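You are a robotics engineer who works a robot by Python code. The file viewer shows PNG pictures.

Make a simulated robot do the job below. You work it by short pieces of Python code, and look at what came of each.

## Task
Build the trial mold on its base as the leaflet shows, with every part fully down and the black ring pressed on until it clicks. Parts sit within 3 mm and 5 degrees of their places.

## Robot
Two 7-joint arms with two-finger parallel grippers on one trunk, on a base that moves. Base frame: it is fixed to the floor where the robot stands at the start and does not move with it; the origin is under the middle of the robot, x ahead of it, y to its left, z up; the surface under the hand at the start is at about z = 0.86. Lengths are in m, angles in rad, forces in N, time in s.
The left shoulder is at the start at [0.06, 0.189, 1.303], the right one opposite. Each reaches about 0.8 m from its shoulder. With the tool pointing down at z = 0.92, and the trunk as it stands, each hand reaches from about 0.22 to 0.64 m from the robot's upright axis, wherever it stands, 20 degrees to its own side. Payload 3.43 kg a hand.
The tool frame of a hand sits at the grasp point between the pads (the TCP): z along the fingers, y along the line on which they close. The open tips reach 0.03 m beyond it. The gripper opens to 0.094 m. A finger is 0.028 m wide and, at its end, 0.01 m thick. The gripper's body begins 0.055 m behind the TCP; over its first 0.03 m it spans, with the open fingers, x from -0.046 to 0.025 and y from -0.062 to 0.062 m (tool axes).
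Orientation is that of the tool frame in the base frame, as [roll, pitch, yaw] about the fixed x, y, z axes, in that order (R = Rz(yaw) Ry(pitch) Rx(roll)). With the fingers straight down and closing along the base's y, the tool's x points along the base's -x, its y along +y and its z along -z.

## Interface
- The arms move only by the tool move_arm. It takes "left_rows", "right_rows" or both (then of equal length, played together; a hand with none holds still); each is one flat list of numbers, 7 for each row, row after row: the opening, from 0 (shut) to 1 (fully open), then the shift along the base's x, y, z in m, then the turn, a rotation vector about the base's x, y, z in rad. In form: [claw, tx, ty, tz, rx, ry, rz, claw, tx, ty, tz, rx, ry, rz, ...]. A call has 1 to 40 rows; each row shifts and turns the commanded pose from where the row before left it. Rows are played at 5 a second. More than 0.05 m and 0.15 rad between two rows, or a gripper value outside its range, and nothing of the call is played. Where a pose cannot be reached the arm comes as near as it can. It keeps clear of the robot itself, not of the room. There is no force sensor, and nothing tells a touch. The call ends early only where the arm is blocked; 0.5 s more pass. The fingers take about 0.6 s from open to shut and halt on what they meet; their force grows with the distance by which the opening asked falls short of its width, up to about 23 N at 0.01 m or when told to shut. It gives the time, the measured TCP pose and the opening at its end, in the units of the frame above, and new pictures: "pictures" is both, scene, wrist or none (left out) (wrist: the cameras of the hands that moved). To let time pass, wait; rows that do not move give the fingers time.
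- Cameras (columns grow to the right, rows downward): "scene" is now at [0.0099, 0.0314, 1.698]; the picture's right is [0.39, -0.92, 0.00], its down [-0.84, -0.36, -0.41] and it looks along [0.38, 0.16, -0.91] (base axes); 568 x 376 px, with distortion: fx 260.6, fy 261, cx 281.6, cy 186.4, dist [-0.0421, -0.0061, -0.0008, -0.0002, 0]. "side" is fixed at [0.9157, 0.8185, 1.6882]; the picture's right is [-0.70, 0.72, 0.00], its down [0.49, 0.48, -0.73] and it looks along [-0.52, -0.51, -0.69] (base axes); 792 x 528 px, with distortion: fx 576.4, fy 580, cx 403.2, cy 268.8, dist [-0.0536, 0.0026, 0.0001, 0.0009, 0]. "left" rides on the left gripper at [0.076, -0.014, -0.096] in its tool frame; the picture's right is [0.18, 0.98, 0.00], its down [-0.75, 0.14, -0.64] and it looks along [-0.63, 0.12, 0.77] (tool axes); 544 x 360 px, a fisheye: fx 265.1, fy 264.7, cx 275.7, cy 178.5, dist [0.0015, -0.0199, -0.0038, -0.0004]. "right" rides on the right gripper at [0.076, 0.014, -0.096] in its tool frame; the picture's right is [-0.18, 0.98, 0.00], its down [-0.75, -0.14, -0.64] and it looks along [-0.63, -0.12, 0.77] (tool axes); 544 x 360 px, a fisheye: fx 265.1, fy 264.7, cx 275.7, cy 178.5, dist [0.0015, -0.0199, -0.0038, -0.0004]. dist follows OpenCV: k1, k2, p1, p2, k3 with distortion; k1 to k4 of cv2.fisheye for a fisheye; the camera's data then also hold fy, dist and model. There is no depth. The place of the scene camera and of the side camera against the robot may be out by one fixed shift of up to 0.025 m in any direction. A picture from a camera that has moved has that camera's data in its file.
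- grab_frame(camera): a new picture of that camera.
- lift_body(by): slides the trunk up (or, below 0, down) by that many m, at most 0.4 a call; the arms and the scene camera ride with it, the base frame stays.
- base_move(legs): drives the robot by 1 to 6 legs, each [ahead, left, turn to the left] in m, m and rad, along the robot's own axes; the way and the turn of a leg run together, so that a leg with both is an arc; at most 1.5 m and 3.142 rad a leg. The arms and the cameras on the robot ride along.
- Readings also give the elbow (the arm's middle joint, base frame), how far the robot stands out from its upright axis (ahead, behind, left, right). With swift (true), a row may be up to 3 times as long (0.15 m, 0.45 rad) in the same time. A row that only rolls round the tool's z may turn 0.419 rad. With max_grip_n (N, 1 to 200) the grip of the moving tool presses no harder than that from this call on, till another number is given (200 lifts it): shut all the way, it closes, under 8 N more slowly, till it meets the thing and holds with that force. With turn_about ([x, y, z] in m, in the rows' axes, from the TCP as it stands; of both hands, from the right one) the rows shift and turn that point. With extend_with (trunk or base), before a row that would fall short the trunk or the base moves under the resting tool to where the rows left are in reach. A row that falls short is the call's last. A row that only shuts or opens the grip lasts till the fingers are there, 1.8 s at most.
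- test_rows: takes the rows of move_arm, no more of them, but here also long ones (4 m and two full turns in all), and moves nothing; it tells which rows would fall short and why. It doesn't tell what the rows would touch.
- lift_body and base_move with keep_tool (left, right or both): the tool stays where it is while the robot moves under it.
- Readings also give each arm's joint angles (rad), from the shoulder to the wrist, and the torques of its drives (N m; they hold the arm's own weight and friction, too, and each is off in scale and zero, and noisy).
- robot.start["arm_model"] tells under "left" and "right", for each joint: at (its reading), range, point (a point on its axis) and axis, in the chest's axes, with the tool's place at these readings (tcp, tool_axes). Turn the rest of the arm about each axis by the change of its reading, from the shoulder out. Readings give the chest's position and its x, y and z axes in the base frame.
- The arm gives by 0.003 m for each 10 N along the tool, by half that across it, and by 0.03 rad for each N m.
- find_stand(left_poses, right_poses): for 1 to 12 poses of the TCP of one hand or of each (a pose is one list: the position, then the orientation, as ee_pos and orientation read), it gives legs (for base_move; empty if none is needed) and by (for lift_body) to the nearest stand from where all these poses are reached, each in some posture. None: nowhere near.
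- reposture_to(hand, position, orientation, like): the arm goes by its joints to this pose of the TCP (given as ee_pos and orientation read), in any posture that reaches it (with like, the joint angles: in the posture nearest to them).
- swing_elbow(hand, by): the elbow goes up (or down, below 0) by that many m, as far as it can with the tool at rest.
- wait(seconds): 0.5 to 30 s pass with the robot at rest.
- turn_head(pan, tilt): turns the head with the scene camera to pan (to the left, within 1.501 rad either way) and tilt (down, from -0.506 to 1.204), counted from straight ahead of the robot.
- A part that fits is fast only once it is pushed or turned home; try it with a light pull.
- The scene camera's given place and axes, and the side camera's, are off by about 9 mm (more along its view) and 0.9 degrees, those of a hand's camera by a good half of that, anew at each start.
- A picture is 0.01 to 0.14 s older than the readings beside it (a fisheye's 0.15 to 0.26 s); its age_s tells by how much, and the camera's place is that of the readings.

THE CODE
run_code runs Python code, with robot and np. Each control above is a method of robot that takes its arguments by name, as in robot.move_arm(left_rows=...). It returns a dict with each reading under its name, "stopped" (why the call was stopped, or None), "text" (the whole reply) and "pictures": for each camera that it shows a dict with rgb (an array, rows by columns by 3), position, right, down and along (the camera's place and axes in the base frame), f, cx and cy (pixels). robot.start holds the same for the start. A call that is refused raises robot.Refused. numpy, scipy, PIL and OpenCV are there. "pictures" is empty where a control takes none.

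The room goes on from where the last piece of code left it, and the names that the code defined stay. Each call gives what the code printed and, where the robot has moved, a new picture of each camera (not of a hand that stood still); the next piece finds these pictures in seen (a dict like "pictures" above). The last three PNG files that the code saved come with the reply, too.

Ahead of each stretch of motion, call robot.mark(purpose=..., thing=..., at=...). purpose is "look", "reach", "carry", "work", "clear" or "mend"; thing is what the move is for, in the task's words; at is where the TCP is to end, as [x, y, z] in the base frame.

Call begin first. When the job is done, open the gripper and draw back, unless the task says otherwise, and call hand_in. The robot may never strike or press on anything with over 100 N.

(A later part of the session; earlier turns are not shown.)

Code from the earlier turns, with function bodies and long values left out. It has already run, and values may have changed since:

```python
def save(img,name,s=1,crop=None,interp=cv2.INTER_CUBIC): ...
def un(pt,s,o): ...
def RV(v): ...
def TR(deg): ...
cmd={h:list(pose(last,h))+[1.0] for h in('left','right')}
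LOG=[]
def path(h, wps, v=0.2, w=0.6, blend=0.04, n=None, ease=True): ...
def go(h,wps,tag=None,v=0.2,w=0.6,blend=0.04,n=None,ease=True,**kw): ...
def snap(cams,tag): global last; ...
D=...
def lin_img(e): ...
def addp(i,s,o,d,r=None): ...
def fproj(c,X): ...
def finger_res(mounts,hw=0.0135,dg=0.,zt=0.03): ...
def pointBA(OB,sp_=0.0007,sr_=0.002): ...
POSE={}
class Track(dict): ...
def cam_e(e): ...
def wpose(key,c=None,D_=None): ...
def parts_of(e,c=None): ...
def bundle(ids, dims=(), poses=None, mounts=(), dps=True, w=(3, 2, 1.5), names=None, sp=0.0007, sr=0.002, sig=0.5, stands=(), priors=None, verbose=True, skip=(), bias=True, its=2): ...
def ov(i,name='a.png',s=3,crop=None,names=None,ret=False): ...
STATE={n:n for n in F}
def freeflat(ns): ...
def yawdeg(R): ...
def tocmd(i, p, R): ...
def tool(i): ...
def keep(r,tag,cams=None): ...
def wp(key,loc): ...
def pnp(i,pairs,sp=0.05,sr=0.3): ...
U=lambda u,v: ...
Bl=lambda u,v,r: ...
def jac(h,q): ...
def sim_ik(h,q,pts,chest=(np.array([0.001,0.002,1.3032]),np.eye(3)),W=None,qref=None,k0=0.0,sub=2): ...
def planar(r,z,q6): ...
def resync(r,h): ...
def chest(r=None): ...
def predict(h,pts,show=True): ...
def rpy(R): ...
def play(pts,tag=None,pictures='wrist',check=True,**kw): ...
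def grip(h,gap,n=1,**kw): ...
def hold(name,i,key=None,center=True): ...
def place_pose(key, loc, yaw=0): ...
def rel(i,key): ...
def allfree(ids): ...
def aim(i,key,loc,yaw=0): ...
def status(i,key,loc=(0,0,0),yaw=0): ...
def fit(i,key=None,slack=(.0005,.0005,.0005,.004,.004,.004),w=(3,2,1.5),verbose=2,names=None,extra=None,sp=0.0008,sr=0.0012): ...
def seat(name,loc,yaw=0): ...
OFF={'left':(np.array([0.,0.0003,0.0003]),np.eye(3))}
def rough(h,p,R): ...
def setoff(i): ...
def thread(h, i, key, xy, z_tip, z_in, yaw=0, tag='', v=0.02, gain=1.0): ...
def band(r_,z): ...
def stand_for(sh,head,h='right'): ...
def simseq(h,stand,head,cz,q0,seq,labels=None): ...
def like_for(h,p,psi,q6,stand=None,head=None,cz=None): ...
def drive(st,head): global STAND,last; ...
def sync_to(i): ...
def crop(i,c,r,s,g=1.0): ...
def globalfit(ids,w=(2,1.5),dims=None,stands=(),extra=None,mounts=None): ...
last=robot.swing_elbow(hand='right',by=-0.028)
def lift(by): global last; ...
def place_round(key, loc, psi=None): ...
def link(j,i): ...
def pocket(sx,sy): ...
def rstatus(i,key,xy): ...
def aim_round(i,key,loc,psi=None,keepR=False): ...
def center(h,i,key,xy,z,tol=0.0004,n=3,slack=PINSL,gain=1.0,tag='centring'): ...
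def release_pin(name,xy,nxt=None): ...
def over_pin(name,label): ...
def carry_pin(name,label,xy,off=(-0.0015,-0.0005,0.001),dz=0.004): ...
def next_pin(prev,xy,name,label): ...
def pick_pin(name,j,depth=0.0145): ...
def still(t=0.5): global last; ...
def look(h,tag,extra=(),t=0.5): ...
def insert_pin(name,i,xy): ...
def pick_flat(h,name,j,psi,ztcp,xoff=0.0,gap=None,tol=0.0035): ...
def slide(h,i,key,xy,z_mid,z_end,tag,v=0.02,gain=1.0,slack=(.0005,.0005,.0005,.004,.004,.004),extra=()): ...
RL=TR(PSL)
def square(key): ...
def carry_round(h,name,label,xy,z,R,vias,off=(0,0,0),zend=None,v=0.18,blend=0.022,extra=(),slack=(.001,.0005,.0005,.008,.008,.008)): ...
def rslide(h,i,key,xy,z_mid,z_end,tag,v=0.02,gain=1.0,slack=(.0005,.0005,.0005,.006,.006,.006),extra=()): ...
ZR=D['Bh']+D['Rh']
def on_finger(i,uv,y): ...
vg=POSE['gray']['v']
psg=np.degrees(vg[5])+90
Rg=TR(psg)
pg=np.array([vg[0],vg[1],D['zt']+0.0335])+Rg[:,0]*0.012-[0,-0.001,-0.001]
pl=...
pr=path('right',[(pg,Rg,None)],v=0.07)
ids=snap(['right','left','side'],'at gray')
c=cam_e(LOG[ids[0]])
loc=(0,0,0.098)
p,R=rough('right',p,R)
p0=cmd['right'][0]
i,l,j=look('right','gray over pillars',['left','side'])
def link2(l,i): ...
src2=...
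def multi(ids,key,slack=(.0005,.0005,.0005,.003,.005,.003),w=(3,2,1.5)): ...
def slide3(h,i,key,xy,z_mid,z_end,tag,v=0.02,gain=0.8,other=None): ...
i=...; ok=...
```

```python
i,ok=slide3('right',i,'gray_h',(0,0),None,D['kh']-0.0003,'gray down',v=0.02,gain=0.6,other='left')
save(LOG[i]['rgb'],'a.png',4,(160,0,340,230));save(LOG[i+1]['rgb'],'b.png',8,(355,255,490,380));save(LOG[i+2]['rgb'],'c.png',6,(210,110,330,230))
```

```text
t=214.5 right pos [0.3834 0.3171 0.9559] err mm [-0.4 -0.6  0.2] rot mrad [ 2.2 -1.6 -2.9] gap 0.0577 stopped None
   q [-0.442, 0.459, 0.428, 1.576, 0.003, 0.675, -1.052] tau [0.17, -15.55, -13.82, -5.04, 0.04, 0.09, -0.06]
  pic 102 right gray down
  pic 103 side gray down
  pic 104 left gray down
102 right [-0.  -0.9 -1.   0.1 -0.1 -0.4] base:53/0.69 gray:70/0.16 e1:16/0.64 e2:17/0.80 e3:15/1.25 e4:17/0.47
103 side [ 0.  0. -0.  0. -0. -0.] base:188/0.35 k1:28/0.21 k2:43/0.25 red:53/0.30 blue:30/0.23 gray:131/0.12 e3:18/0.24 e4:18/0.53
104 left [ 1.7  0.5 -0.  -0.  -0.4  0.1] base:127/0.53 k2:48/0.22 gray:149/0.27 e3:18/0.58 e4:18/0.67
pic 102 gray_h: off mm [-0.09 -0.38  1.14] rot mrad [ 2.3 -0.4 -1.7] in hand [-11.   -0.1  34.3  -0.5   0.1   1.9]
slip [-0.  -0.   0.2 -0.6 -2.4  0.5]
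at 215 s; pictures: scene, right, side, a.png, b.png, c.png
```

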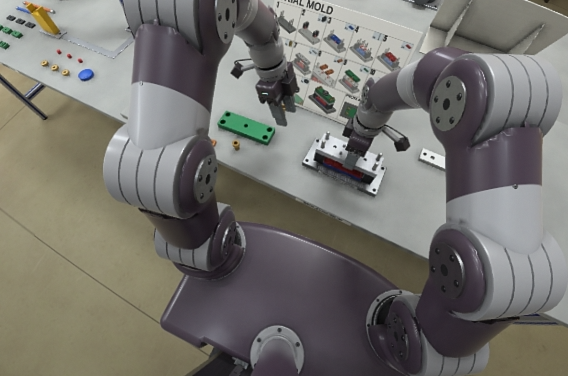

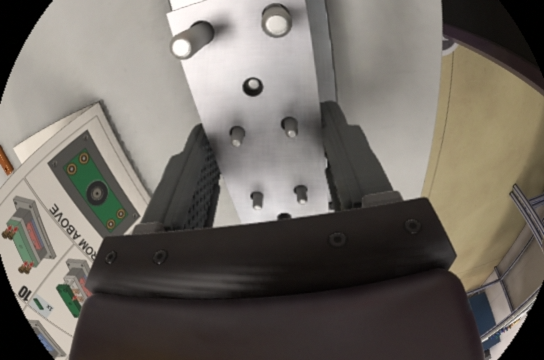

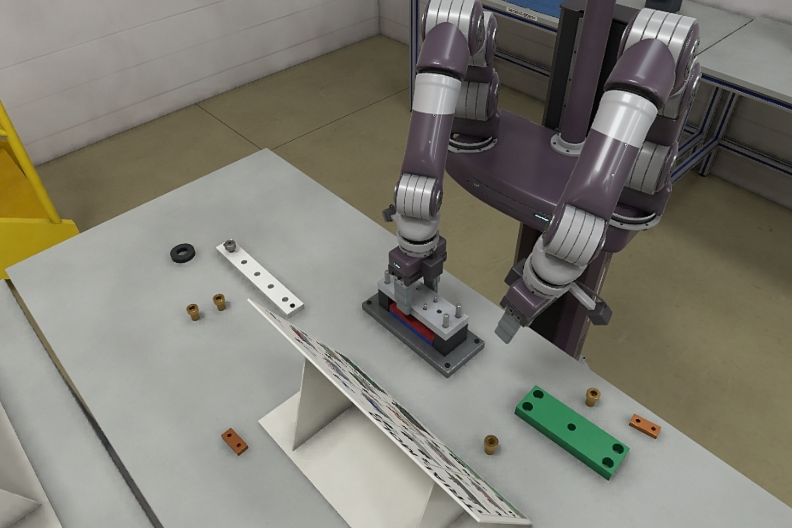

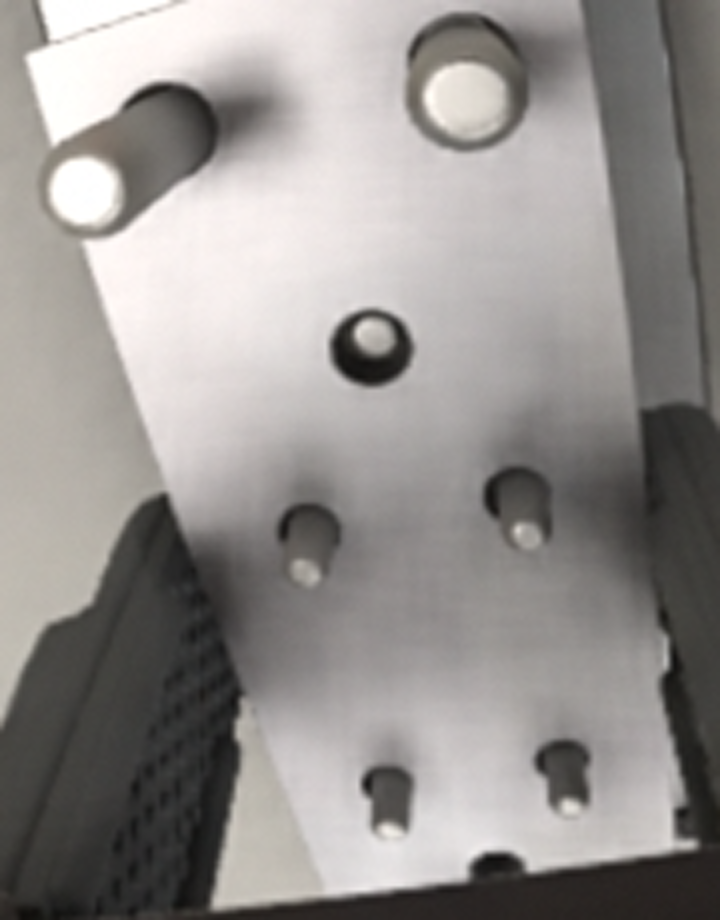

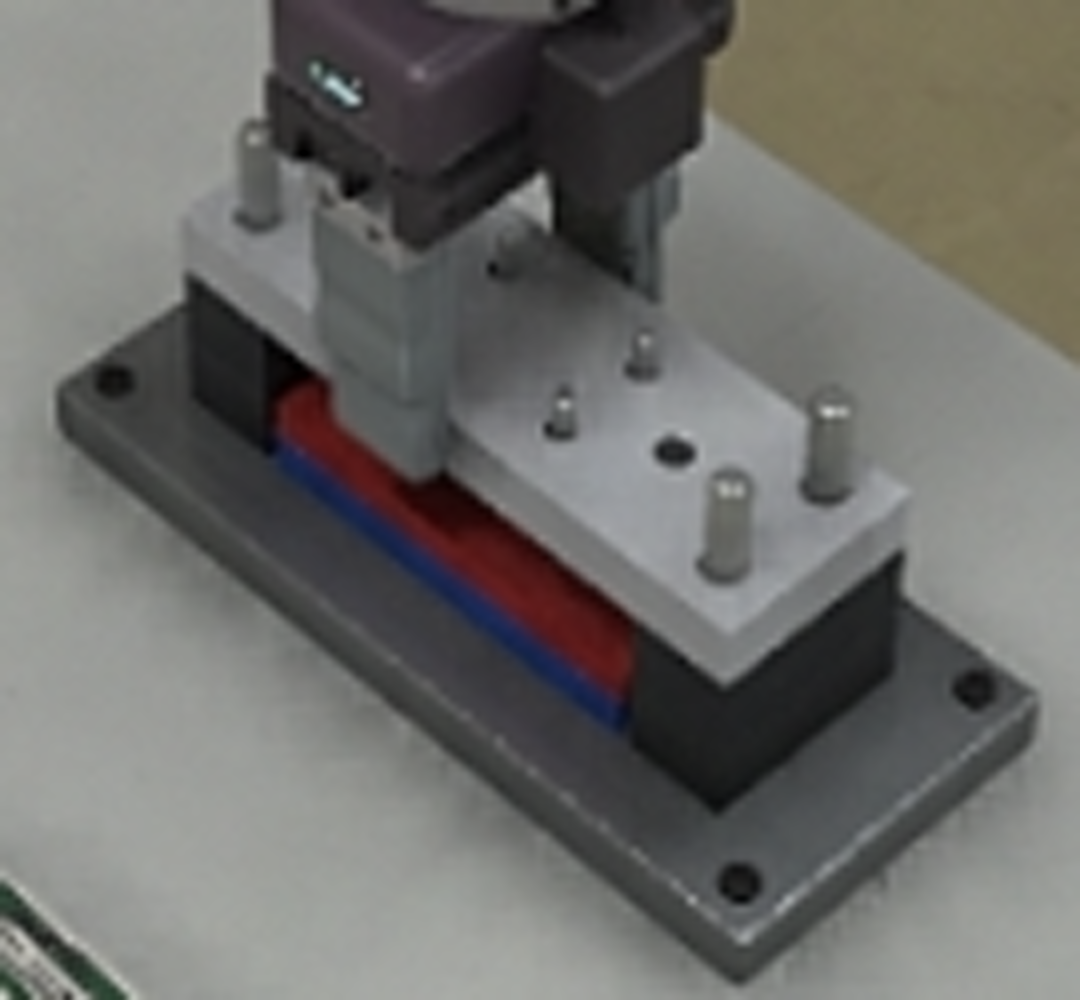

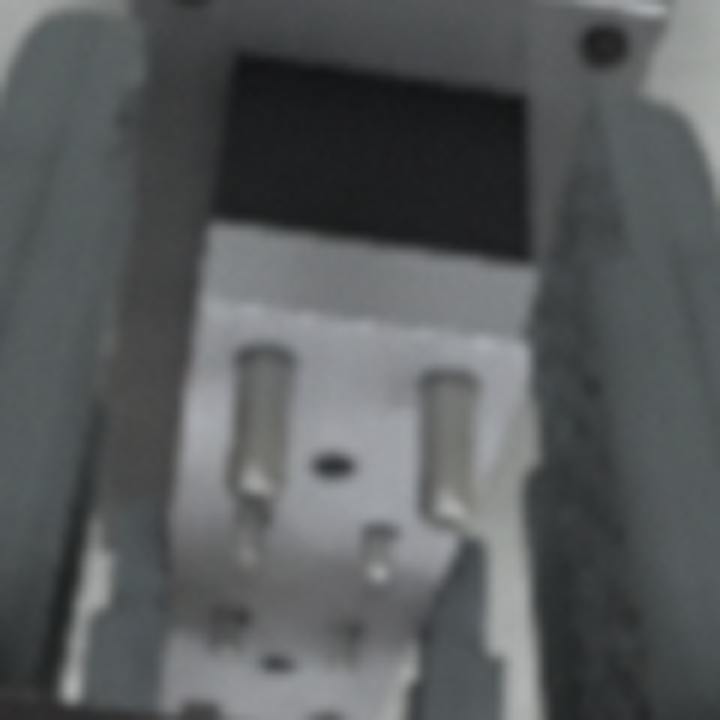

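```python
robot.mark(purpose='clear',thing='gray plate',at=[0.33,0.12,1.02])
grip('right',0.076);ZG=0.0443;seat('gray',(0,-0.0003,ZG))
vo=POSE['o2']['v'];print(vo,np.degrees(vo[5]));pso=np.degrees(vo[5])-90
p0=cmd['right'][0]
pr=path('right',[(p0+[0,0,0.06],None,None),(p0+[0,-0.02,0.07],None,None),(np.array([0.33,0.12,1.02]),TR(70),0.04)],v=0.14,blend=0.02)
robot.mark(purpose='reach',thing='first orange insert',at=[float(vo[0]),float(vo[1]),0.891])
pl=path('left',[(np.array([vo[0]+0.01,vo[1]-0.02,0.99]),TR(pso),0.064),(np.array([vo[0],vo[1],0.925]),TR(pso),None)],v=0.17,blend=0.04)
play({'left':pl,'right':pr})
still();ids=snap(['left','right','side'],'hover o2')
D['orr']=0.0036
sd=bundle([3,28,68,ids[0],ids[2]],dims=['ox','oy','oh','orr'],poses={'o2':[0,1,5]},w=(3,2,1.5),sp=0.0008,sr=0.001);tool(ids[0])
ex={n+'_m':[0,1] for n in('e1','e2','e3','e4')};ex['gray_m']=[0,1,2,5]
sd=bundle([102,103,104,ids[1],ids[2]],poses=ex,w=(2.5,2,1.5),sp=0.0008,sr=0.001)
for n in ex: print(n,(POSE[n]['v']*1e3).round(2))
ov(ids[0],'a.png',5,(170,40,370,180))
```

```text
t=215.7 right pos [0.3853 0.3162 0.9555] err mm [ 1.5 -1.5 -0.2] rot mrad [ 2.2 -1.6 -2.9] gap 0.0758 stopped None
   q [-0.438, 0.463, 0.428, 1.574, 0.005, 0.675, -1.056] tau [-0.48, -13.61, -13.22, -5.1, -0.07, 0.05, 0.04]
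[0.2884 0.7397 0.     0.     0.     1.7188] 98.47935708472052
t=220.6 left pos [0.2894 0.7424 0.9255] err mm [1.  2.7 0.5] rot mrad [-0.   4.   0.6] gap 0.0638 stopped None
t=220.6 right pos [0.3311 0.1182 1.0193] err mm [ 1.1 -1.8 -0.7] rot mrad [ 2.1 -0.1 -1.1] gap 0.0396 stopped None
   q [0.656, 0.353, 0.613, 1.641, -0.003, 0.538, -0.543] tau [-1.47, -12.25, -8.86, -3.08, 0.1, 0.0, -0.01]
   q [0.063, 0.052, 0.469, 1.95, 0.005, 0.668, -1.25] tau [-0.22, -8.88, -11.14, -5.0, -0.01, -0.05, -0.02]
  pic 105 left hover o2
  pic 106 right hover o2
  pic 107 side hover o2
3 side [-0.  0.  0. -0.  0. -0.] 0.14
28 left [-0.8  0.  -0.   0.1  0.2  0.2] 0.38
68 left [ 0.2 -0.3 -0.7 -0.1  0.2  0.3] 0.23
105 left [-0.8 -1.2 -1.1  0.4  0.2 -0.7] 0.4
107 side [ 0.  0. -0.  0. -0. -0.] 0.23
ox=23.02(0.10) oy=10.02(0.08) oh=8.66(0.15) orr=3.41(0.06)
pic 105 tool [0.2886 0.7425 0.9258] yaw 8.61 tilt mrad [-0.6  2.3] vs cmd mm [0.2 2.8 0.8] [-0.6  2.3  2.2] gap 0.0638
102 right [ 0.  -1.1 -1.4 -0.  -0.1  0.3] 0.26
103 side [ 0.  0. -0.  0. -0. -0.] 0.17
104 left [ 1.7  0.3 -0.5 -0.  -0.4 -0. ] 0.48
106 right [-0.7 -0.8 -0.9 -0.2  0.4 -0.2] 0.36
107 side [ 0.  0. -0.  0. -0. -0.] 0.24
e1_m [-13.81 -22.79   6.04   0.     0.     0.  ]
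e2_m [ 12.17 -23.29   6.83   0.     0.     0.  ]
e3_m [-13.46  21.74   5.79   0.     0.     0.  ]
e4_m [11.94 20.24  7.08  0.    0.    0.  ]
gray_m [-0.11 -0.7  44.5   0.    0.   -0.56]
at 221 s; pictures: scene, right, left, side, a.png
```

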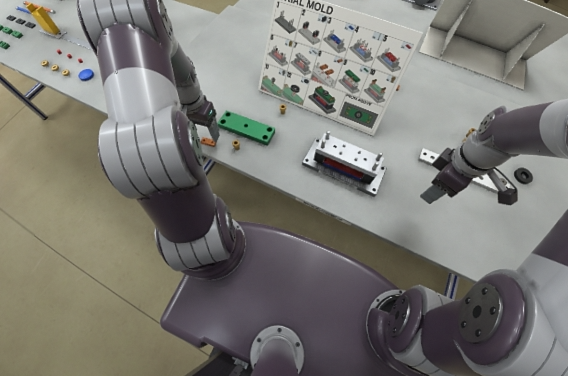

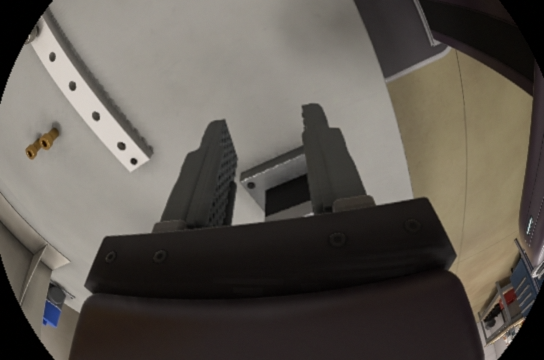

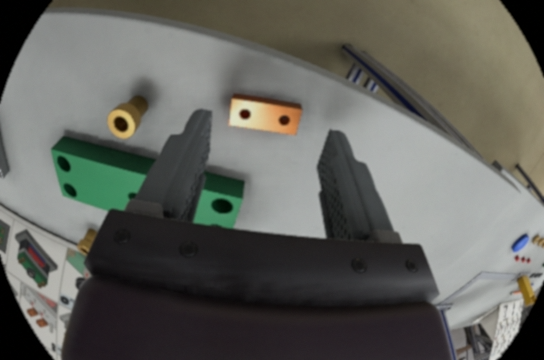

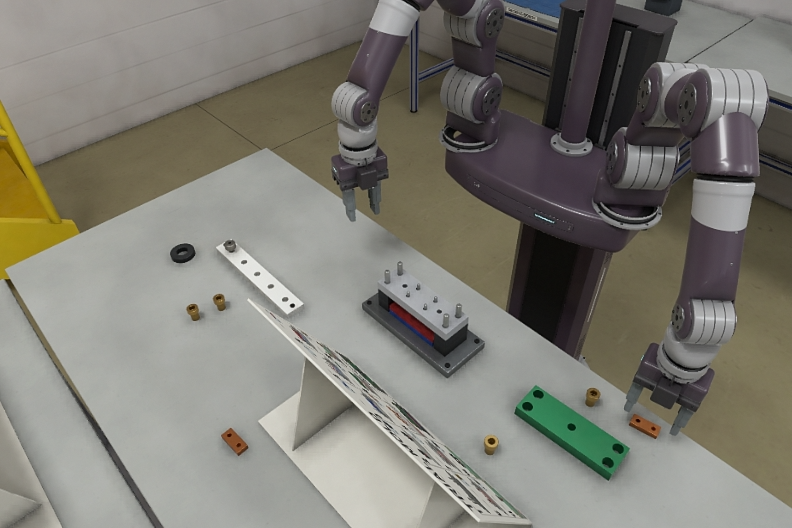

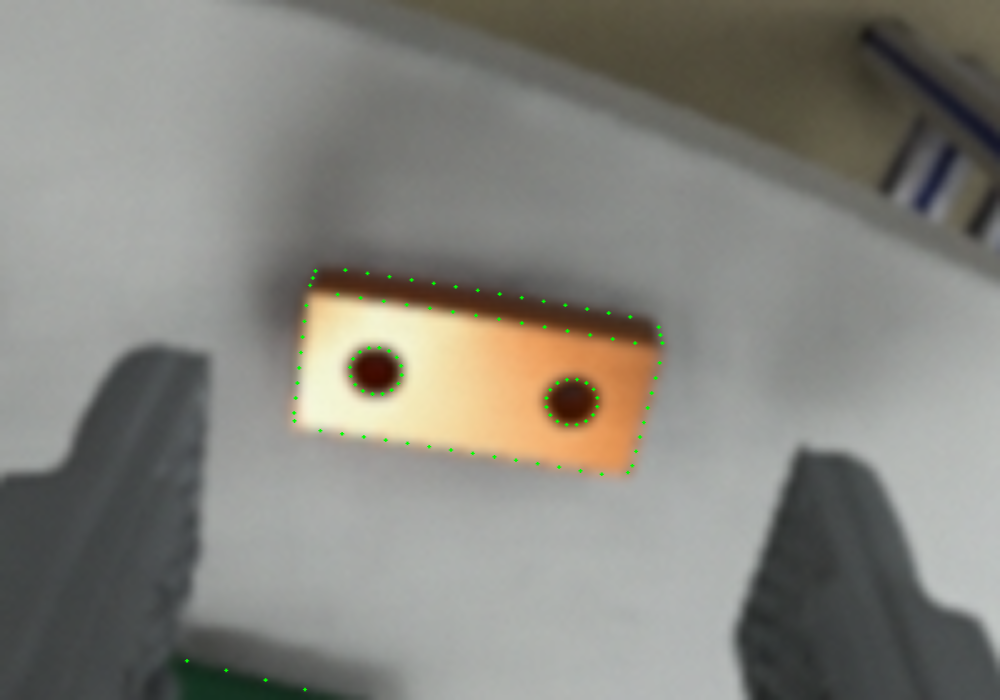

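```python
for n in('e1','e2','e3','e4'): POSE[n+'_m']['v'][2]=0.0065
ex={n+'_m':[0,1] for n in('e1','e2','e3','e4')}
sd=bundle([102,103,104,107],poses=ex,w=(2.5,2,1.5),sp=0.0008,sr=0.001,verbose=0)
for n in ex: print(n,(POSE[n]['v'][:2]*1e3).round(2))
pso=np.degrees(POSE['o2']['v'][5])-90
LOG[105]['cmd'][0]=LOG[105]['cmd'][0]+[0,0.001,0.0004]   # part of the last error is play that the descent takes out
i=pick_flat('left','o2',105,pso,D['zt']+0.0318)
j=look('left','o2 gripped');fit(j,'o2_h',slack=(.001,.001,.0005,.003,.003,.01));print(POSE['o2_h']['v']*1e3,wpose('o2_h',cam_e(LOG[j]))[1])
OFF['left']=(np.array([0.0004,0.0012,-0.0003]),np.eye(3))
LXY=(POSE['e3_m']['v'][:2]+POSE['e4_m']['v'][:2])/2
loc=(*LXY,0.080)
p,R=place_pose('o2_h',loc);p,R=rough('left',p,R)
robot.mark(purpose='carry',thing='first orange insert',at=[float(p[0]),float(p[1]),0.971])
p0=cmd['left'][0]
go('left',[(p0+[0,0,0.06],None,None),(np.array([0.35,0.53,1.015]),TR(-65),None),(np.r_[p[:2],1.02],R,None),(p,R,None)],v=0.18,blend=0.025)
i,j=look('left','o2 over pins',['side']);link(j,i);multi([i,j],'o2_h');status(i,'o2_h',loc)
ov(i,'a.png',5,(160,0,390,200))
```

```text
e1_m [-13.88 -22.97]
e2_m [ 12.27 -23.07]
e3_m [-13.42  21.12]
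e4_m [12.12 20.8 ]
t=222.5 left pos [0.2898 0.7395 0.8922] err mm [1.7 1.4 1.4] rot mrad [-0.  4.  4.] gap 0.0638 stopped None
   q [0.649, 0.426, 0.651, 1.613, -0.003, 0.454, -0.538] tau [-1.62, -12.47, -8.88, -2.82, 0.12, -0.07, -0.01]
  pic 108 left at o2
108 left [-0.9 -0.5 -0.8  0.5  0.3 -0.5] green:42/0.22 o2:97/0.37 u4:78/0.26
pic 108 tool [0.2883 0.74   0.8914] yaw 8.42 tilt mrad [0.1 3.8] vs cmd mm [0.2 2.  0.6] [0.1 3.8 1.4] gap 0.0638
bottom in tool [-0.0007  0.0003  0.0321]
t=224.0 left pos [0.2899 0.7399 0.8923] err mm [1.8 1.8 1.5] rot mrad [-0.  4.  3.] gap 0.0457 stopped None
   q [0.651, 0.426, 0.651, 1.613, -0.003, 0.454, -0.539] tau [-1.2, -12.24, -9.01, -2.83, 0.17, -0.11, -0.05]
o2_h [-0.0007  0.      0.0321]
  pic 109 left o2 gripped
109 left [-0.9 -0.6 -1.   0.3  0.2 -0.5] green:42/0.22 o2:73/0.42 u4:78/0.25
pic 109 tool [0.2884 0.7404 0.8912] yaw 8.40 tilt mrad [0.2 1.9] vs cmd mm [0.3 2.3 0.5] [0.2 1.9 1. ] gap 0.0457
[-0.8752 -0.2395 32.1896 -0.0006  0.2825 -0.493 ] [0.2892 0.7403 0.859 ]
t=229.7 left pos [0.3847 0.3515 0.9899] err mm [ 0.3  1.7 -0.3] rot mrad [ 0.5 -1.  -0.8] gap 0.0457 stopped None
   q [-0.415, 0.36, 0.475, 1.536, -0.005, 0.77, -1.225] tau [-0.86, -12.41, -9.96, -4.31, 0.2, 0.09, -0.05]
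  pic 110 left o2 over pins
  pic 111 side o2 over pins
110 left [ 0.3  0.9  0.   0.5 -0.2  0.4] base:86/0.43 k2:30/0.14 gray:111/0.29 o2:73/0.38 e1:18/1.08 e2:18/1.12
111 side [ 0.  0. -0.  0. -0.  0.] base:206/0.38 k1:28/0.19 k2:42/0.30 red:50/0.33 blue:30/0.22 gray:142/0.14 o2:45/0.24 e2:8/0.39
pic 110 o2_h: off mm [ 0.19  1.98 -0.04] rot mrad [-0.5 -0.3  2.7] in hand [-0.7 -0.3 32.2 -0.1  1.  -0.3]
at 230 s; pictures: scene, left, side, a.png
```

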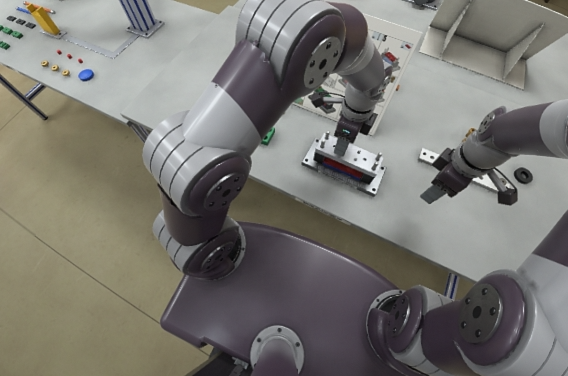

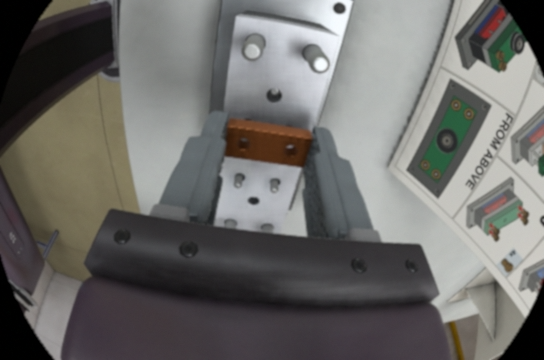

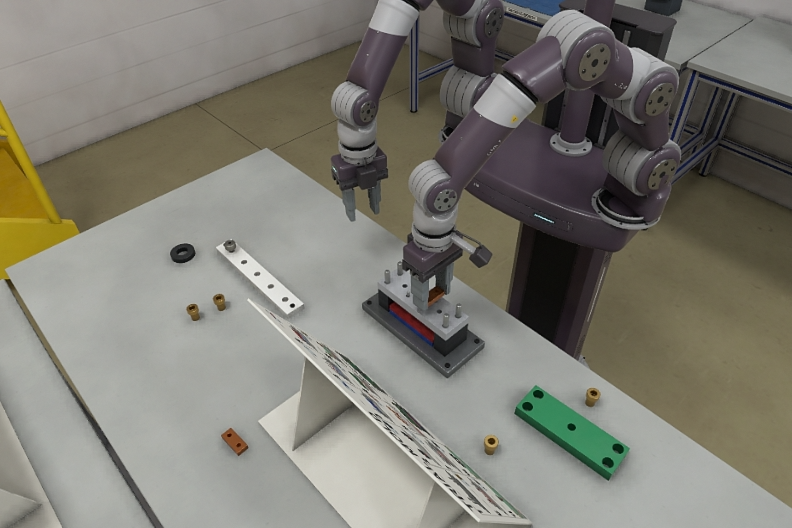

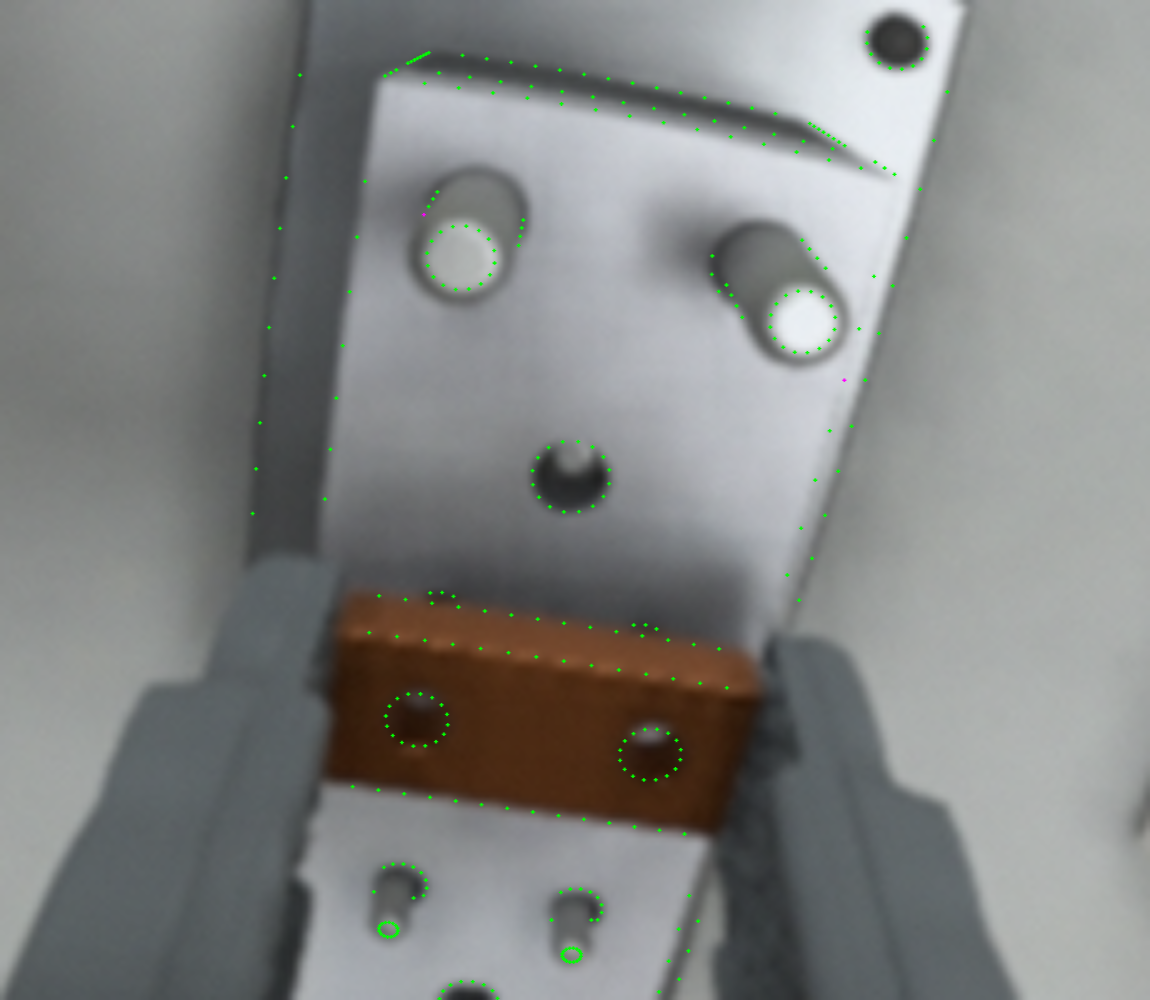

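```python
ZT=POSE['gray_m']['v'][2]+D['Ch'];print(ZT)
LXY=np.array([-0.0005,0.0211])
robot.mark(purpose='work',thing='first orange insert onto the pins',at=[0.385,0.35,0.971])
i,ok=slide3('left',110,'o2_h',LXY,None,0.0745,'o2 at tips',v=0.02,gain=0.8)
p_,_=rel(i,'o2_h')
if np.hypot(*(p_[:2]-LXY))<0.0011:
    i,ok=slide3('left',i,'o2_h',LXY,None,ZT-0.0002,'o2 down',v=0.015,gain=0.6)
save(LOG[i]['rgb'],'a.png',6,(190,70,350,220))
```

```text
0.06168643431625239
t=231.2 left pos [0.3864 0.351  0.9843] err mm [ 2.1  2.7 -0.4] rot mrad [ 0.4 -3.  -0.8] gap 0.0457 stopped None
   q [-0.419, 0.37, 0.48, 1.532, -0.007, 0.759, -1.223] tau [-1.05, -12.7, -9.53, -3.86, 0.16, -0.07, -0.05]
  pic 112 left o2 at tips
  pic 113 side o2 at tips
112 left [ 0.8  0.1  0.1  0.1 -0.4 -0.3] base:84/0.51 k2:28/0.47 gray:105/0.35 o2:74/0.27 e1:18/1.11 e2:18/0.99
113 side [ 0.  0. -0.  0. -0.  0.] base:196/0.36 k1:28/0.21 k2:45/0.28 red:51/0.34 blue:30/0.23 gray:134/0.13 o2:45/0.21
pic 112 o2_h: off mm [0.86 0.71 0.41] rot mrad [2.1 0.9 3.9] in hand [-0.7 -0.1 32.2 -0.   2.2 -0.3]
slip [ 0.   0.2 -0.1  0.1  1.2  0. ]
at 232 s; pictures: scene, left, side, a.png
```

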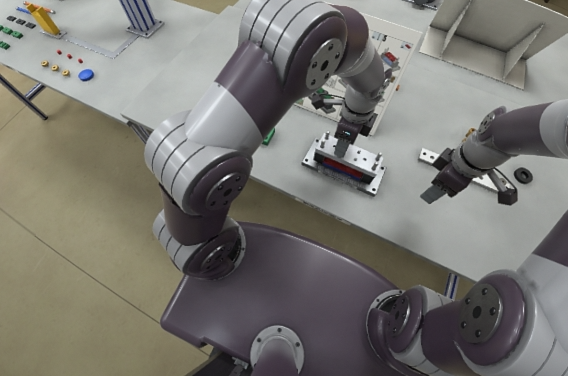

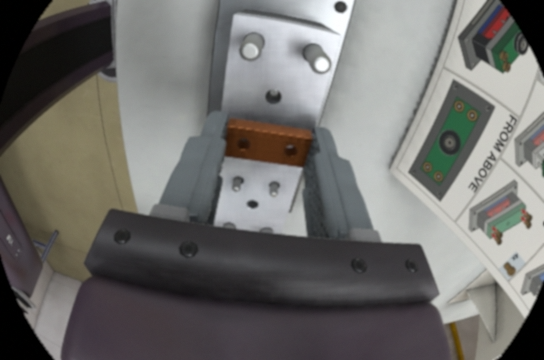

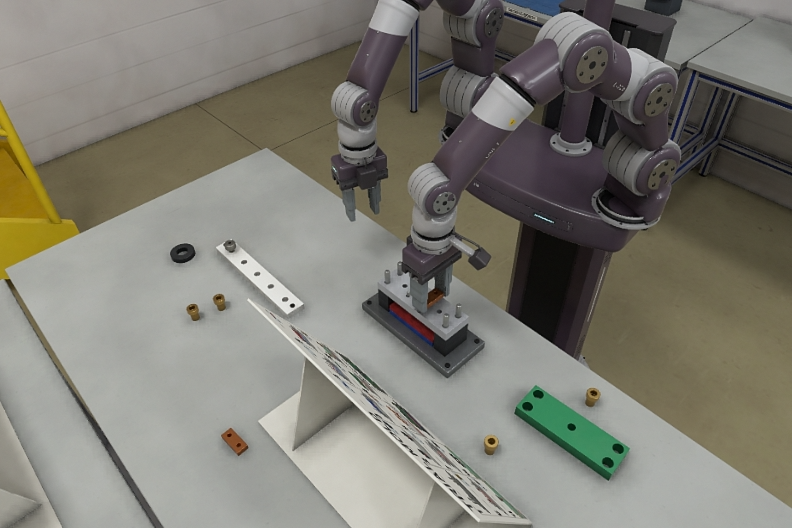

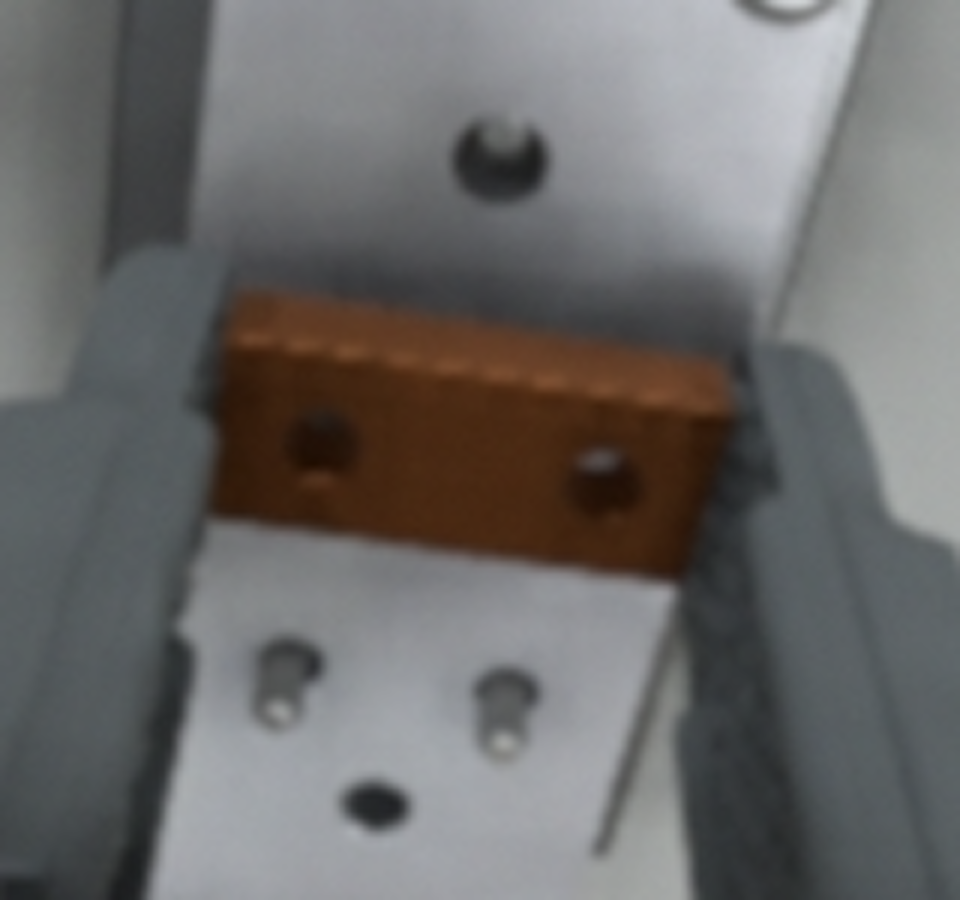

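```python
import inspect
i,ok=slide3('left',112,'o2_h',LXY,0.0735,ZT-0.0002,'o2 down',v=0.015,gain=0.8);print(ok)
ov(i,'a.png',2);ov(i+1,'b.png',2)
```

```text
t=233.6 left pos [0.3855 0.3491 0.9728] err mm [1.9 1.3 1.5] rot mrad [ 0.4 -3.  -0.8] gap 0.0457 stopped None
   q [-0.422, 0.389, 0.494, 1.531, -0.007, 0.728, -1.218] tau [-1.32, -13.47, -9.45, -3.7, 0.14, 0.0, -0.04]
  pic 114 left o2 down
  pic 115 side o2 down
114 left [ 1.1  0.7  0.1 -0.2 -0.2  0.2] base:82/0.44 k2:30/0.45 gray:99/0.55 o2:74/0.62 e1:18/0.83 e2:18/0.77 e3:14/1.13 e4:16/0.80
115 side [ 0.  0. -0.  0. -0.  0.] base:193/0.37 k1:28/0.21 k2:44/0.27 red:52/0.32 blue:30/0.24 gray:120/0.13 o2:45/0.52 e3:16/0.15
pic 114 o2_h: off mm [-0.14 -1.24  1.37] rot mrad [3.7 0.7 2.2] in hand [-1.1 -0.  32.2 -0.3  4.8  0.1]
slip [-0.4  0.1 -0.  -0.3  2.5  0.4]
True
at 234 s; pictures: scene, left, side, a.png, b.png
```

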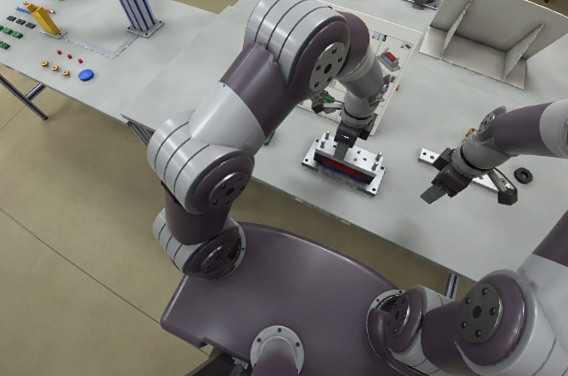

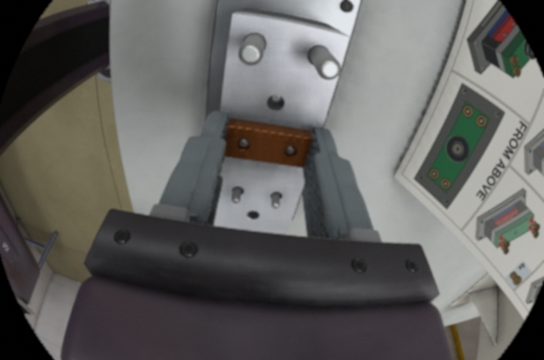

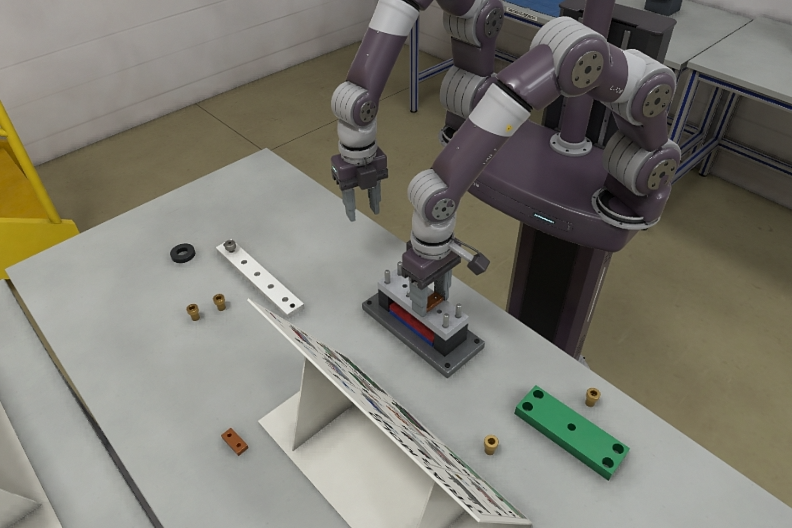

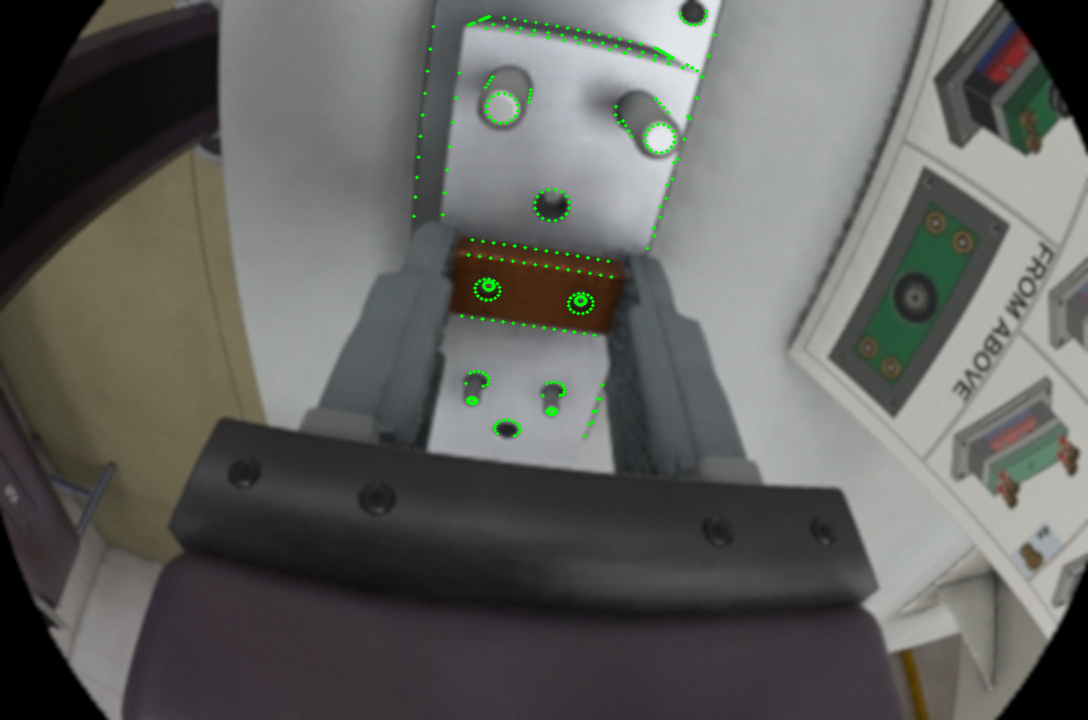

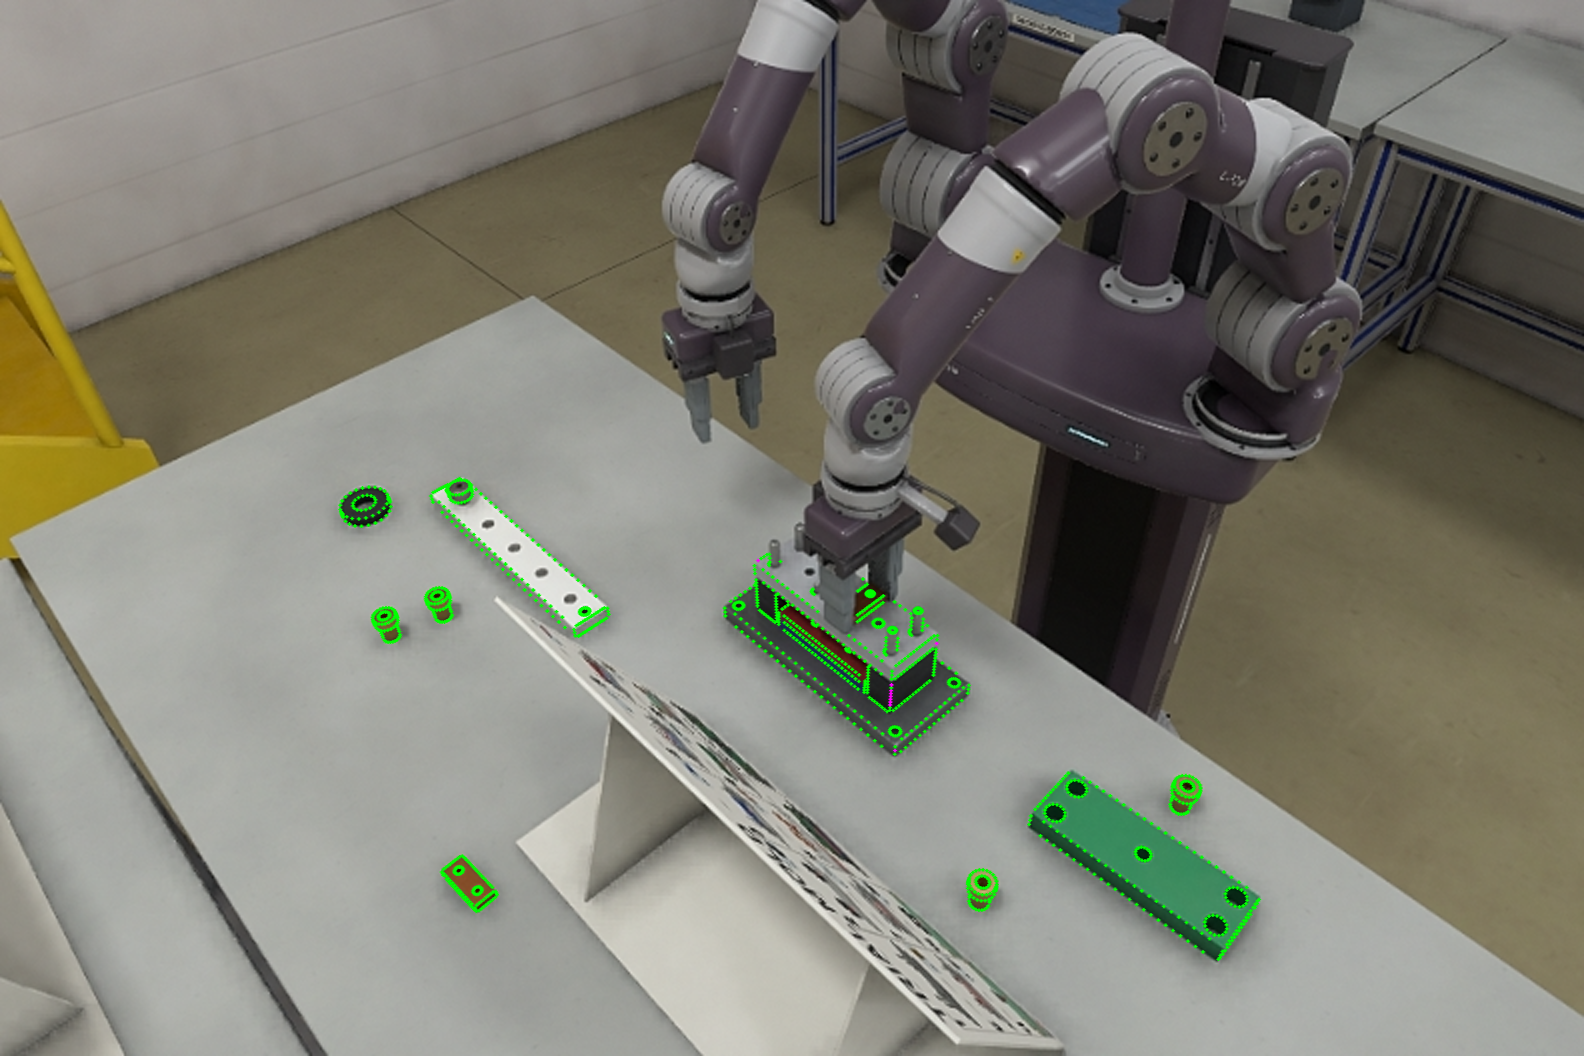

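```python
p0=cmd['left'][0].copy()
go('left',[(p0+[0,0.0005,-0.0014],None,None)],n=2,ease=False)
i=look('left','o2 seated');fit(i,'o2_h',slack=(.0005,.0005,.0005,.006,.006,.006));o,a=status(i,'o2_h',(*LXY,ZT))
q=np.array(last['left_joint angles'])
simseq('left',(-0.05,0.314),2,1.135,q,[('up',cmd['left'][0]+[0,0,0.07],cmd['left'][1]),('park',(0.29,0.62,1.04),-92)])
print(last['robot x, y, heading'],last['chest position'],last['right_joint angles'])
```

```text
t=234.6 left pos [0.3854 0.3491 0.9728] err mm [1.8 0.8 2.9] rot mrad [ 0.5 -1.  -0.8] gap 0.0457 stopped None
   q [-0.422, 0.391, 0.494, 1.529, -0.005, 0.728, -1.22] tau [-0.19, -10.6, -8.02, -3.61, -0.05, -0.36, -0.08]
  pic 116 left o2 seated
116 left [ 1.1  0.6  0.1 -0.2 -0.2  0.4] base:82/0.42 k2:30/0.46 gray:99/0.54 o2:74/0.63 e1:18/0.85 e2:18/0.71 e3:14/1.27 e4:16/0.87
pic 116 tool [0.3846 0.3502 0.9727] yaw -92.01 tilt mrad [2.5 0.9] vs cmd mm [1.1 1.9 2.8] [-0.9  1.7  2.9] gap 0.0457
pic 116 o2_h: off mm [ 0.04 -1.33  1.08] rot mrad [6.4 0.9 1.4] in hand [-1.3  0.1 32.3 -0.8  7.7  1. ]
up         [-0.42  0.3   0.41  1.52 -0.    0.91 -1.22] J6 0.74..0.91 margin 0.05 err 0.0000
park       [ 0.35 -0.03  0.52  1.9   0.    0.75 -1.99] J6 0.75..0.90 margin 0.06 err 0.0000
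[-0.0511, 0.3144, 0.039] [-0.0496, 0.3117, 1.1352] [0.063, 0.054, 0.469, 1.95, 0.005, 0.668, -1.25]
at 235 s; pictures: scene, side
```

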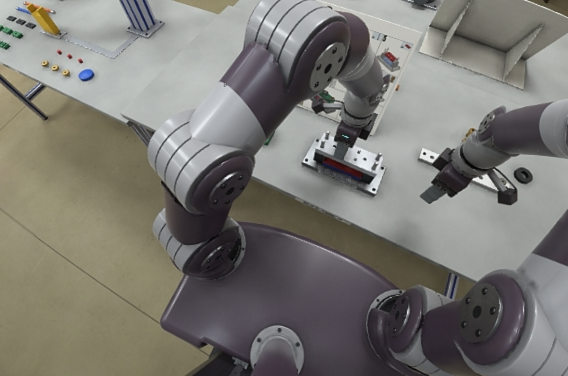

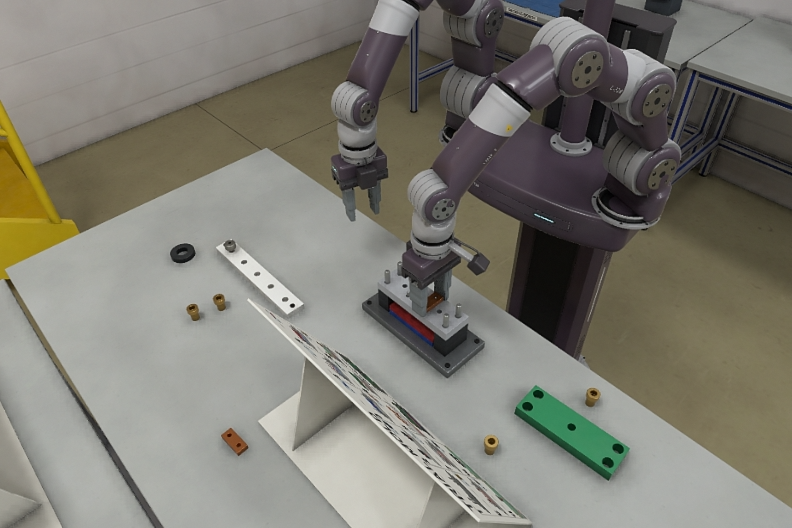

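```python
robot.mark(purpose='clear',thing='orange insert',at=[0.29,0.62,1.04])
grip('left',0.064)
p0=cmd['left'][0].copy()
go('left',[(p0+[0,0,0.045],None,None)],v=0.1)
seat('o2',(*LXY,ZT))
ids=look('left','o2 placed',['side']);link(ids[1],ids[0])
fit(ids[0],extra={'o2_m':[0,1,2,5]});print(POSE['o2_m']['v'])
ov(ids[0],'a.png',2)
save(LOG[ids[1]]['rgb'],'b.png',5,(350,250,500,390))
```

```text
t=235.9 left pos [0.3842 0.3496 0.9703] err mm [0.6 1.3 0.4] rot mrad [ 1.6  1.  -0.8] gap 0.0638 stopped None
   q [-0.422, 0.393, 0.496, 1.529, -0.007, 0.724, -1.218] tau [-1.38, -13.06, -9.41, -3.74, 0.16, -0.03, -0.02]
t=237.1 left pos [0.3849 0.3502 1.0154] err mm [1.3 1.9 0.5] rot mrad [ 0.5 -1.  -0.8] gap 0.0638 stopped None
   q [-0.421, 0.325, 0.443, 1.534, -0.005, 0.841, -1.222] tau [-1.03, -11.73, -9.7, -4.38, 0.13, 0.07, -0.03]
  pic 117 left o2 placed
  pic 118 side o2 placed
117 left [ 1.4  0.3 -0.8  0.7 -0.4  0. ] base:123/0.42 k2:26/0.28 gray:132/0.24 o2:92/0.62 e1:18/1.12 e2:18/1.13
pic 117 tool [0.3848 0.3511 1.0158] yaw -91.98 tilt mrad [3.  0.1] vs cmd mm [1.2 2.8 0.9] [-0.4  0.9  3.5] gap 0.0638
[-0.0002  0.0213  0.0633  0.      0.     -0.0269]
at 238 s; pictures: scene, left, side, a.png, b.png
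```

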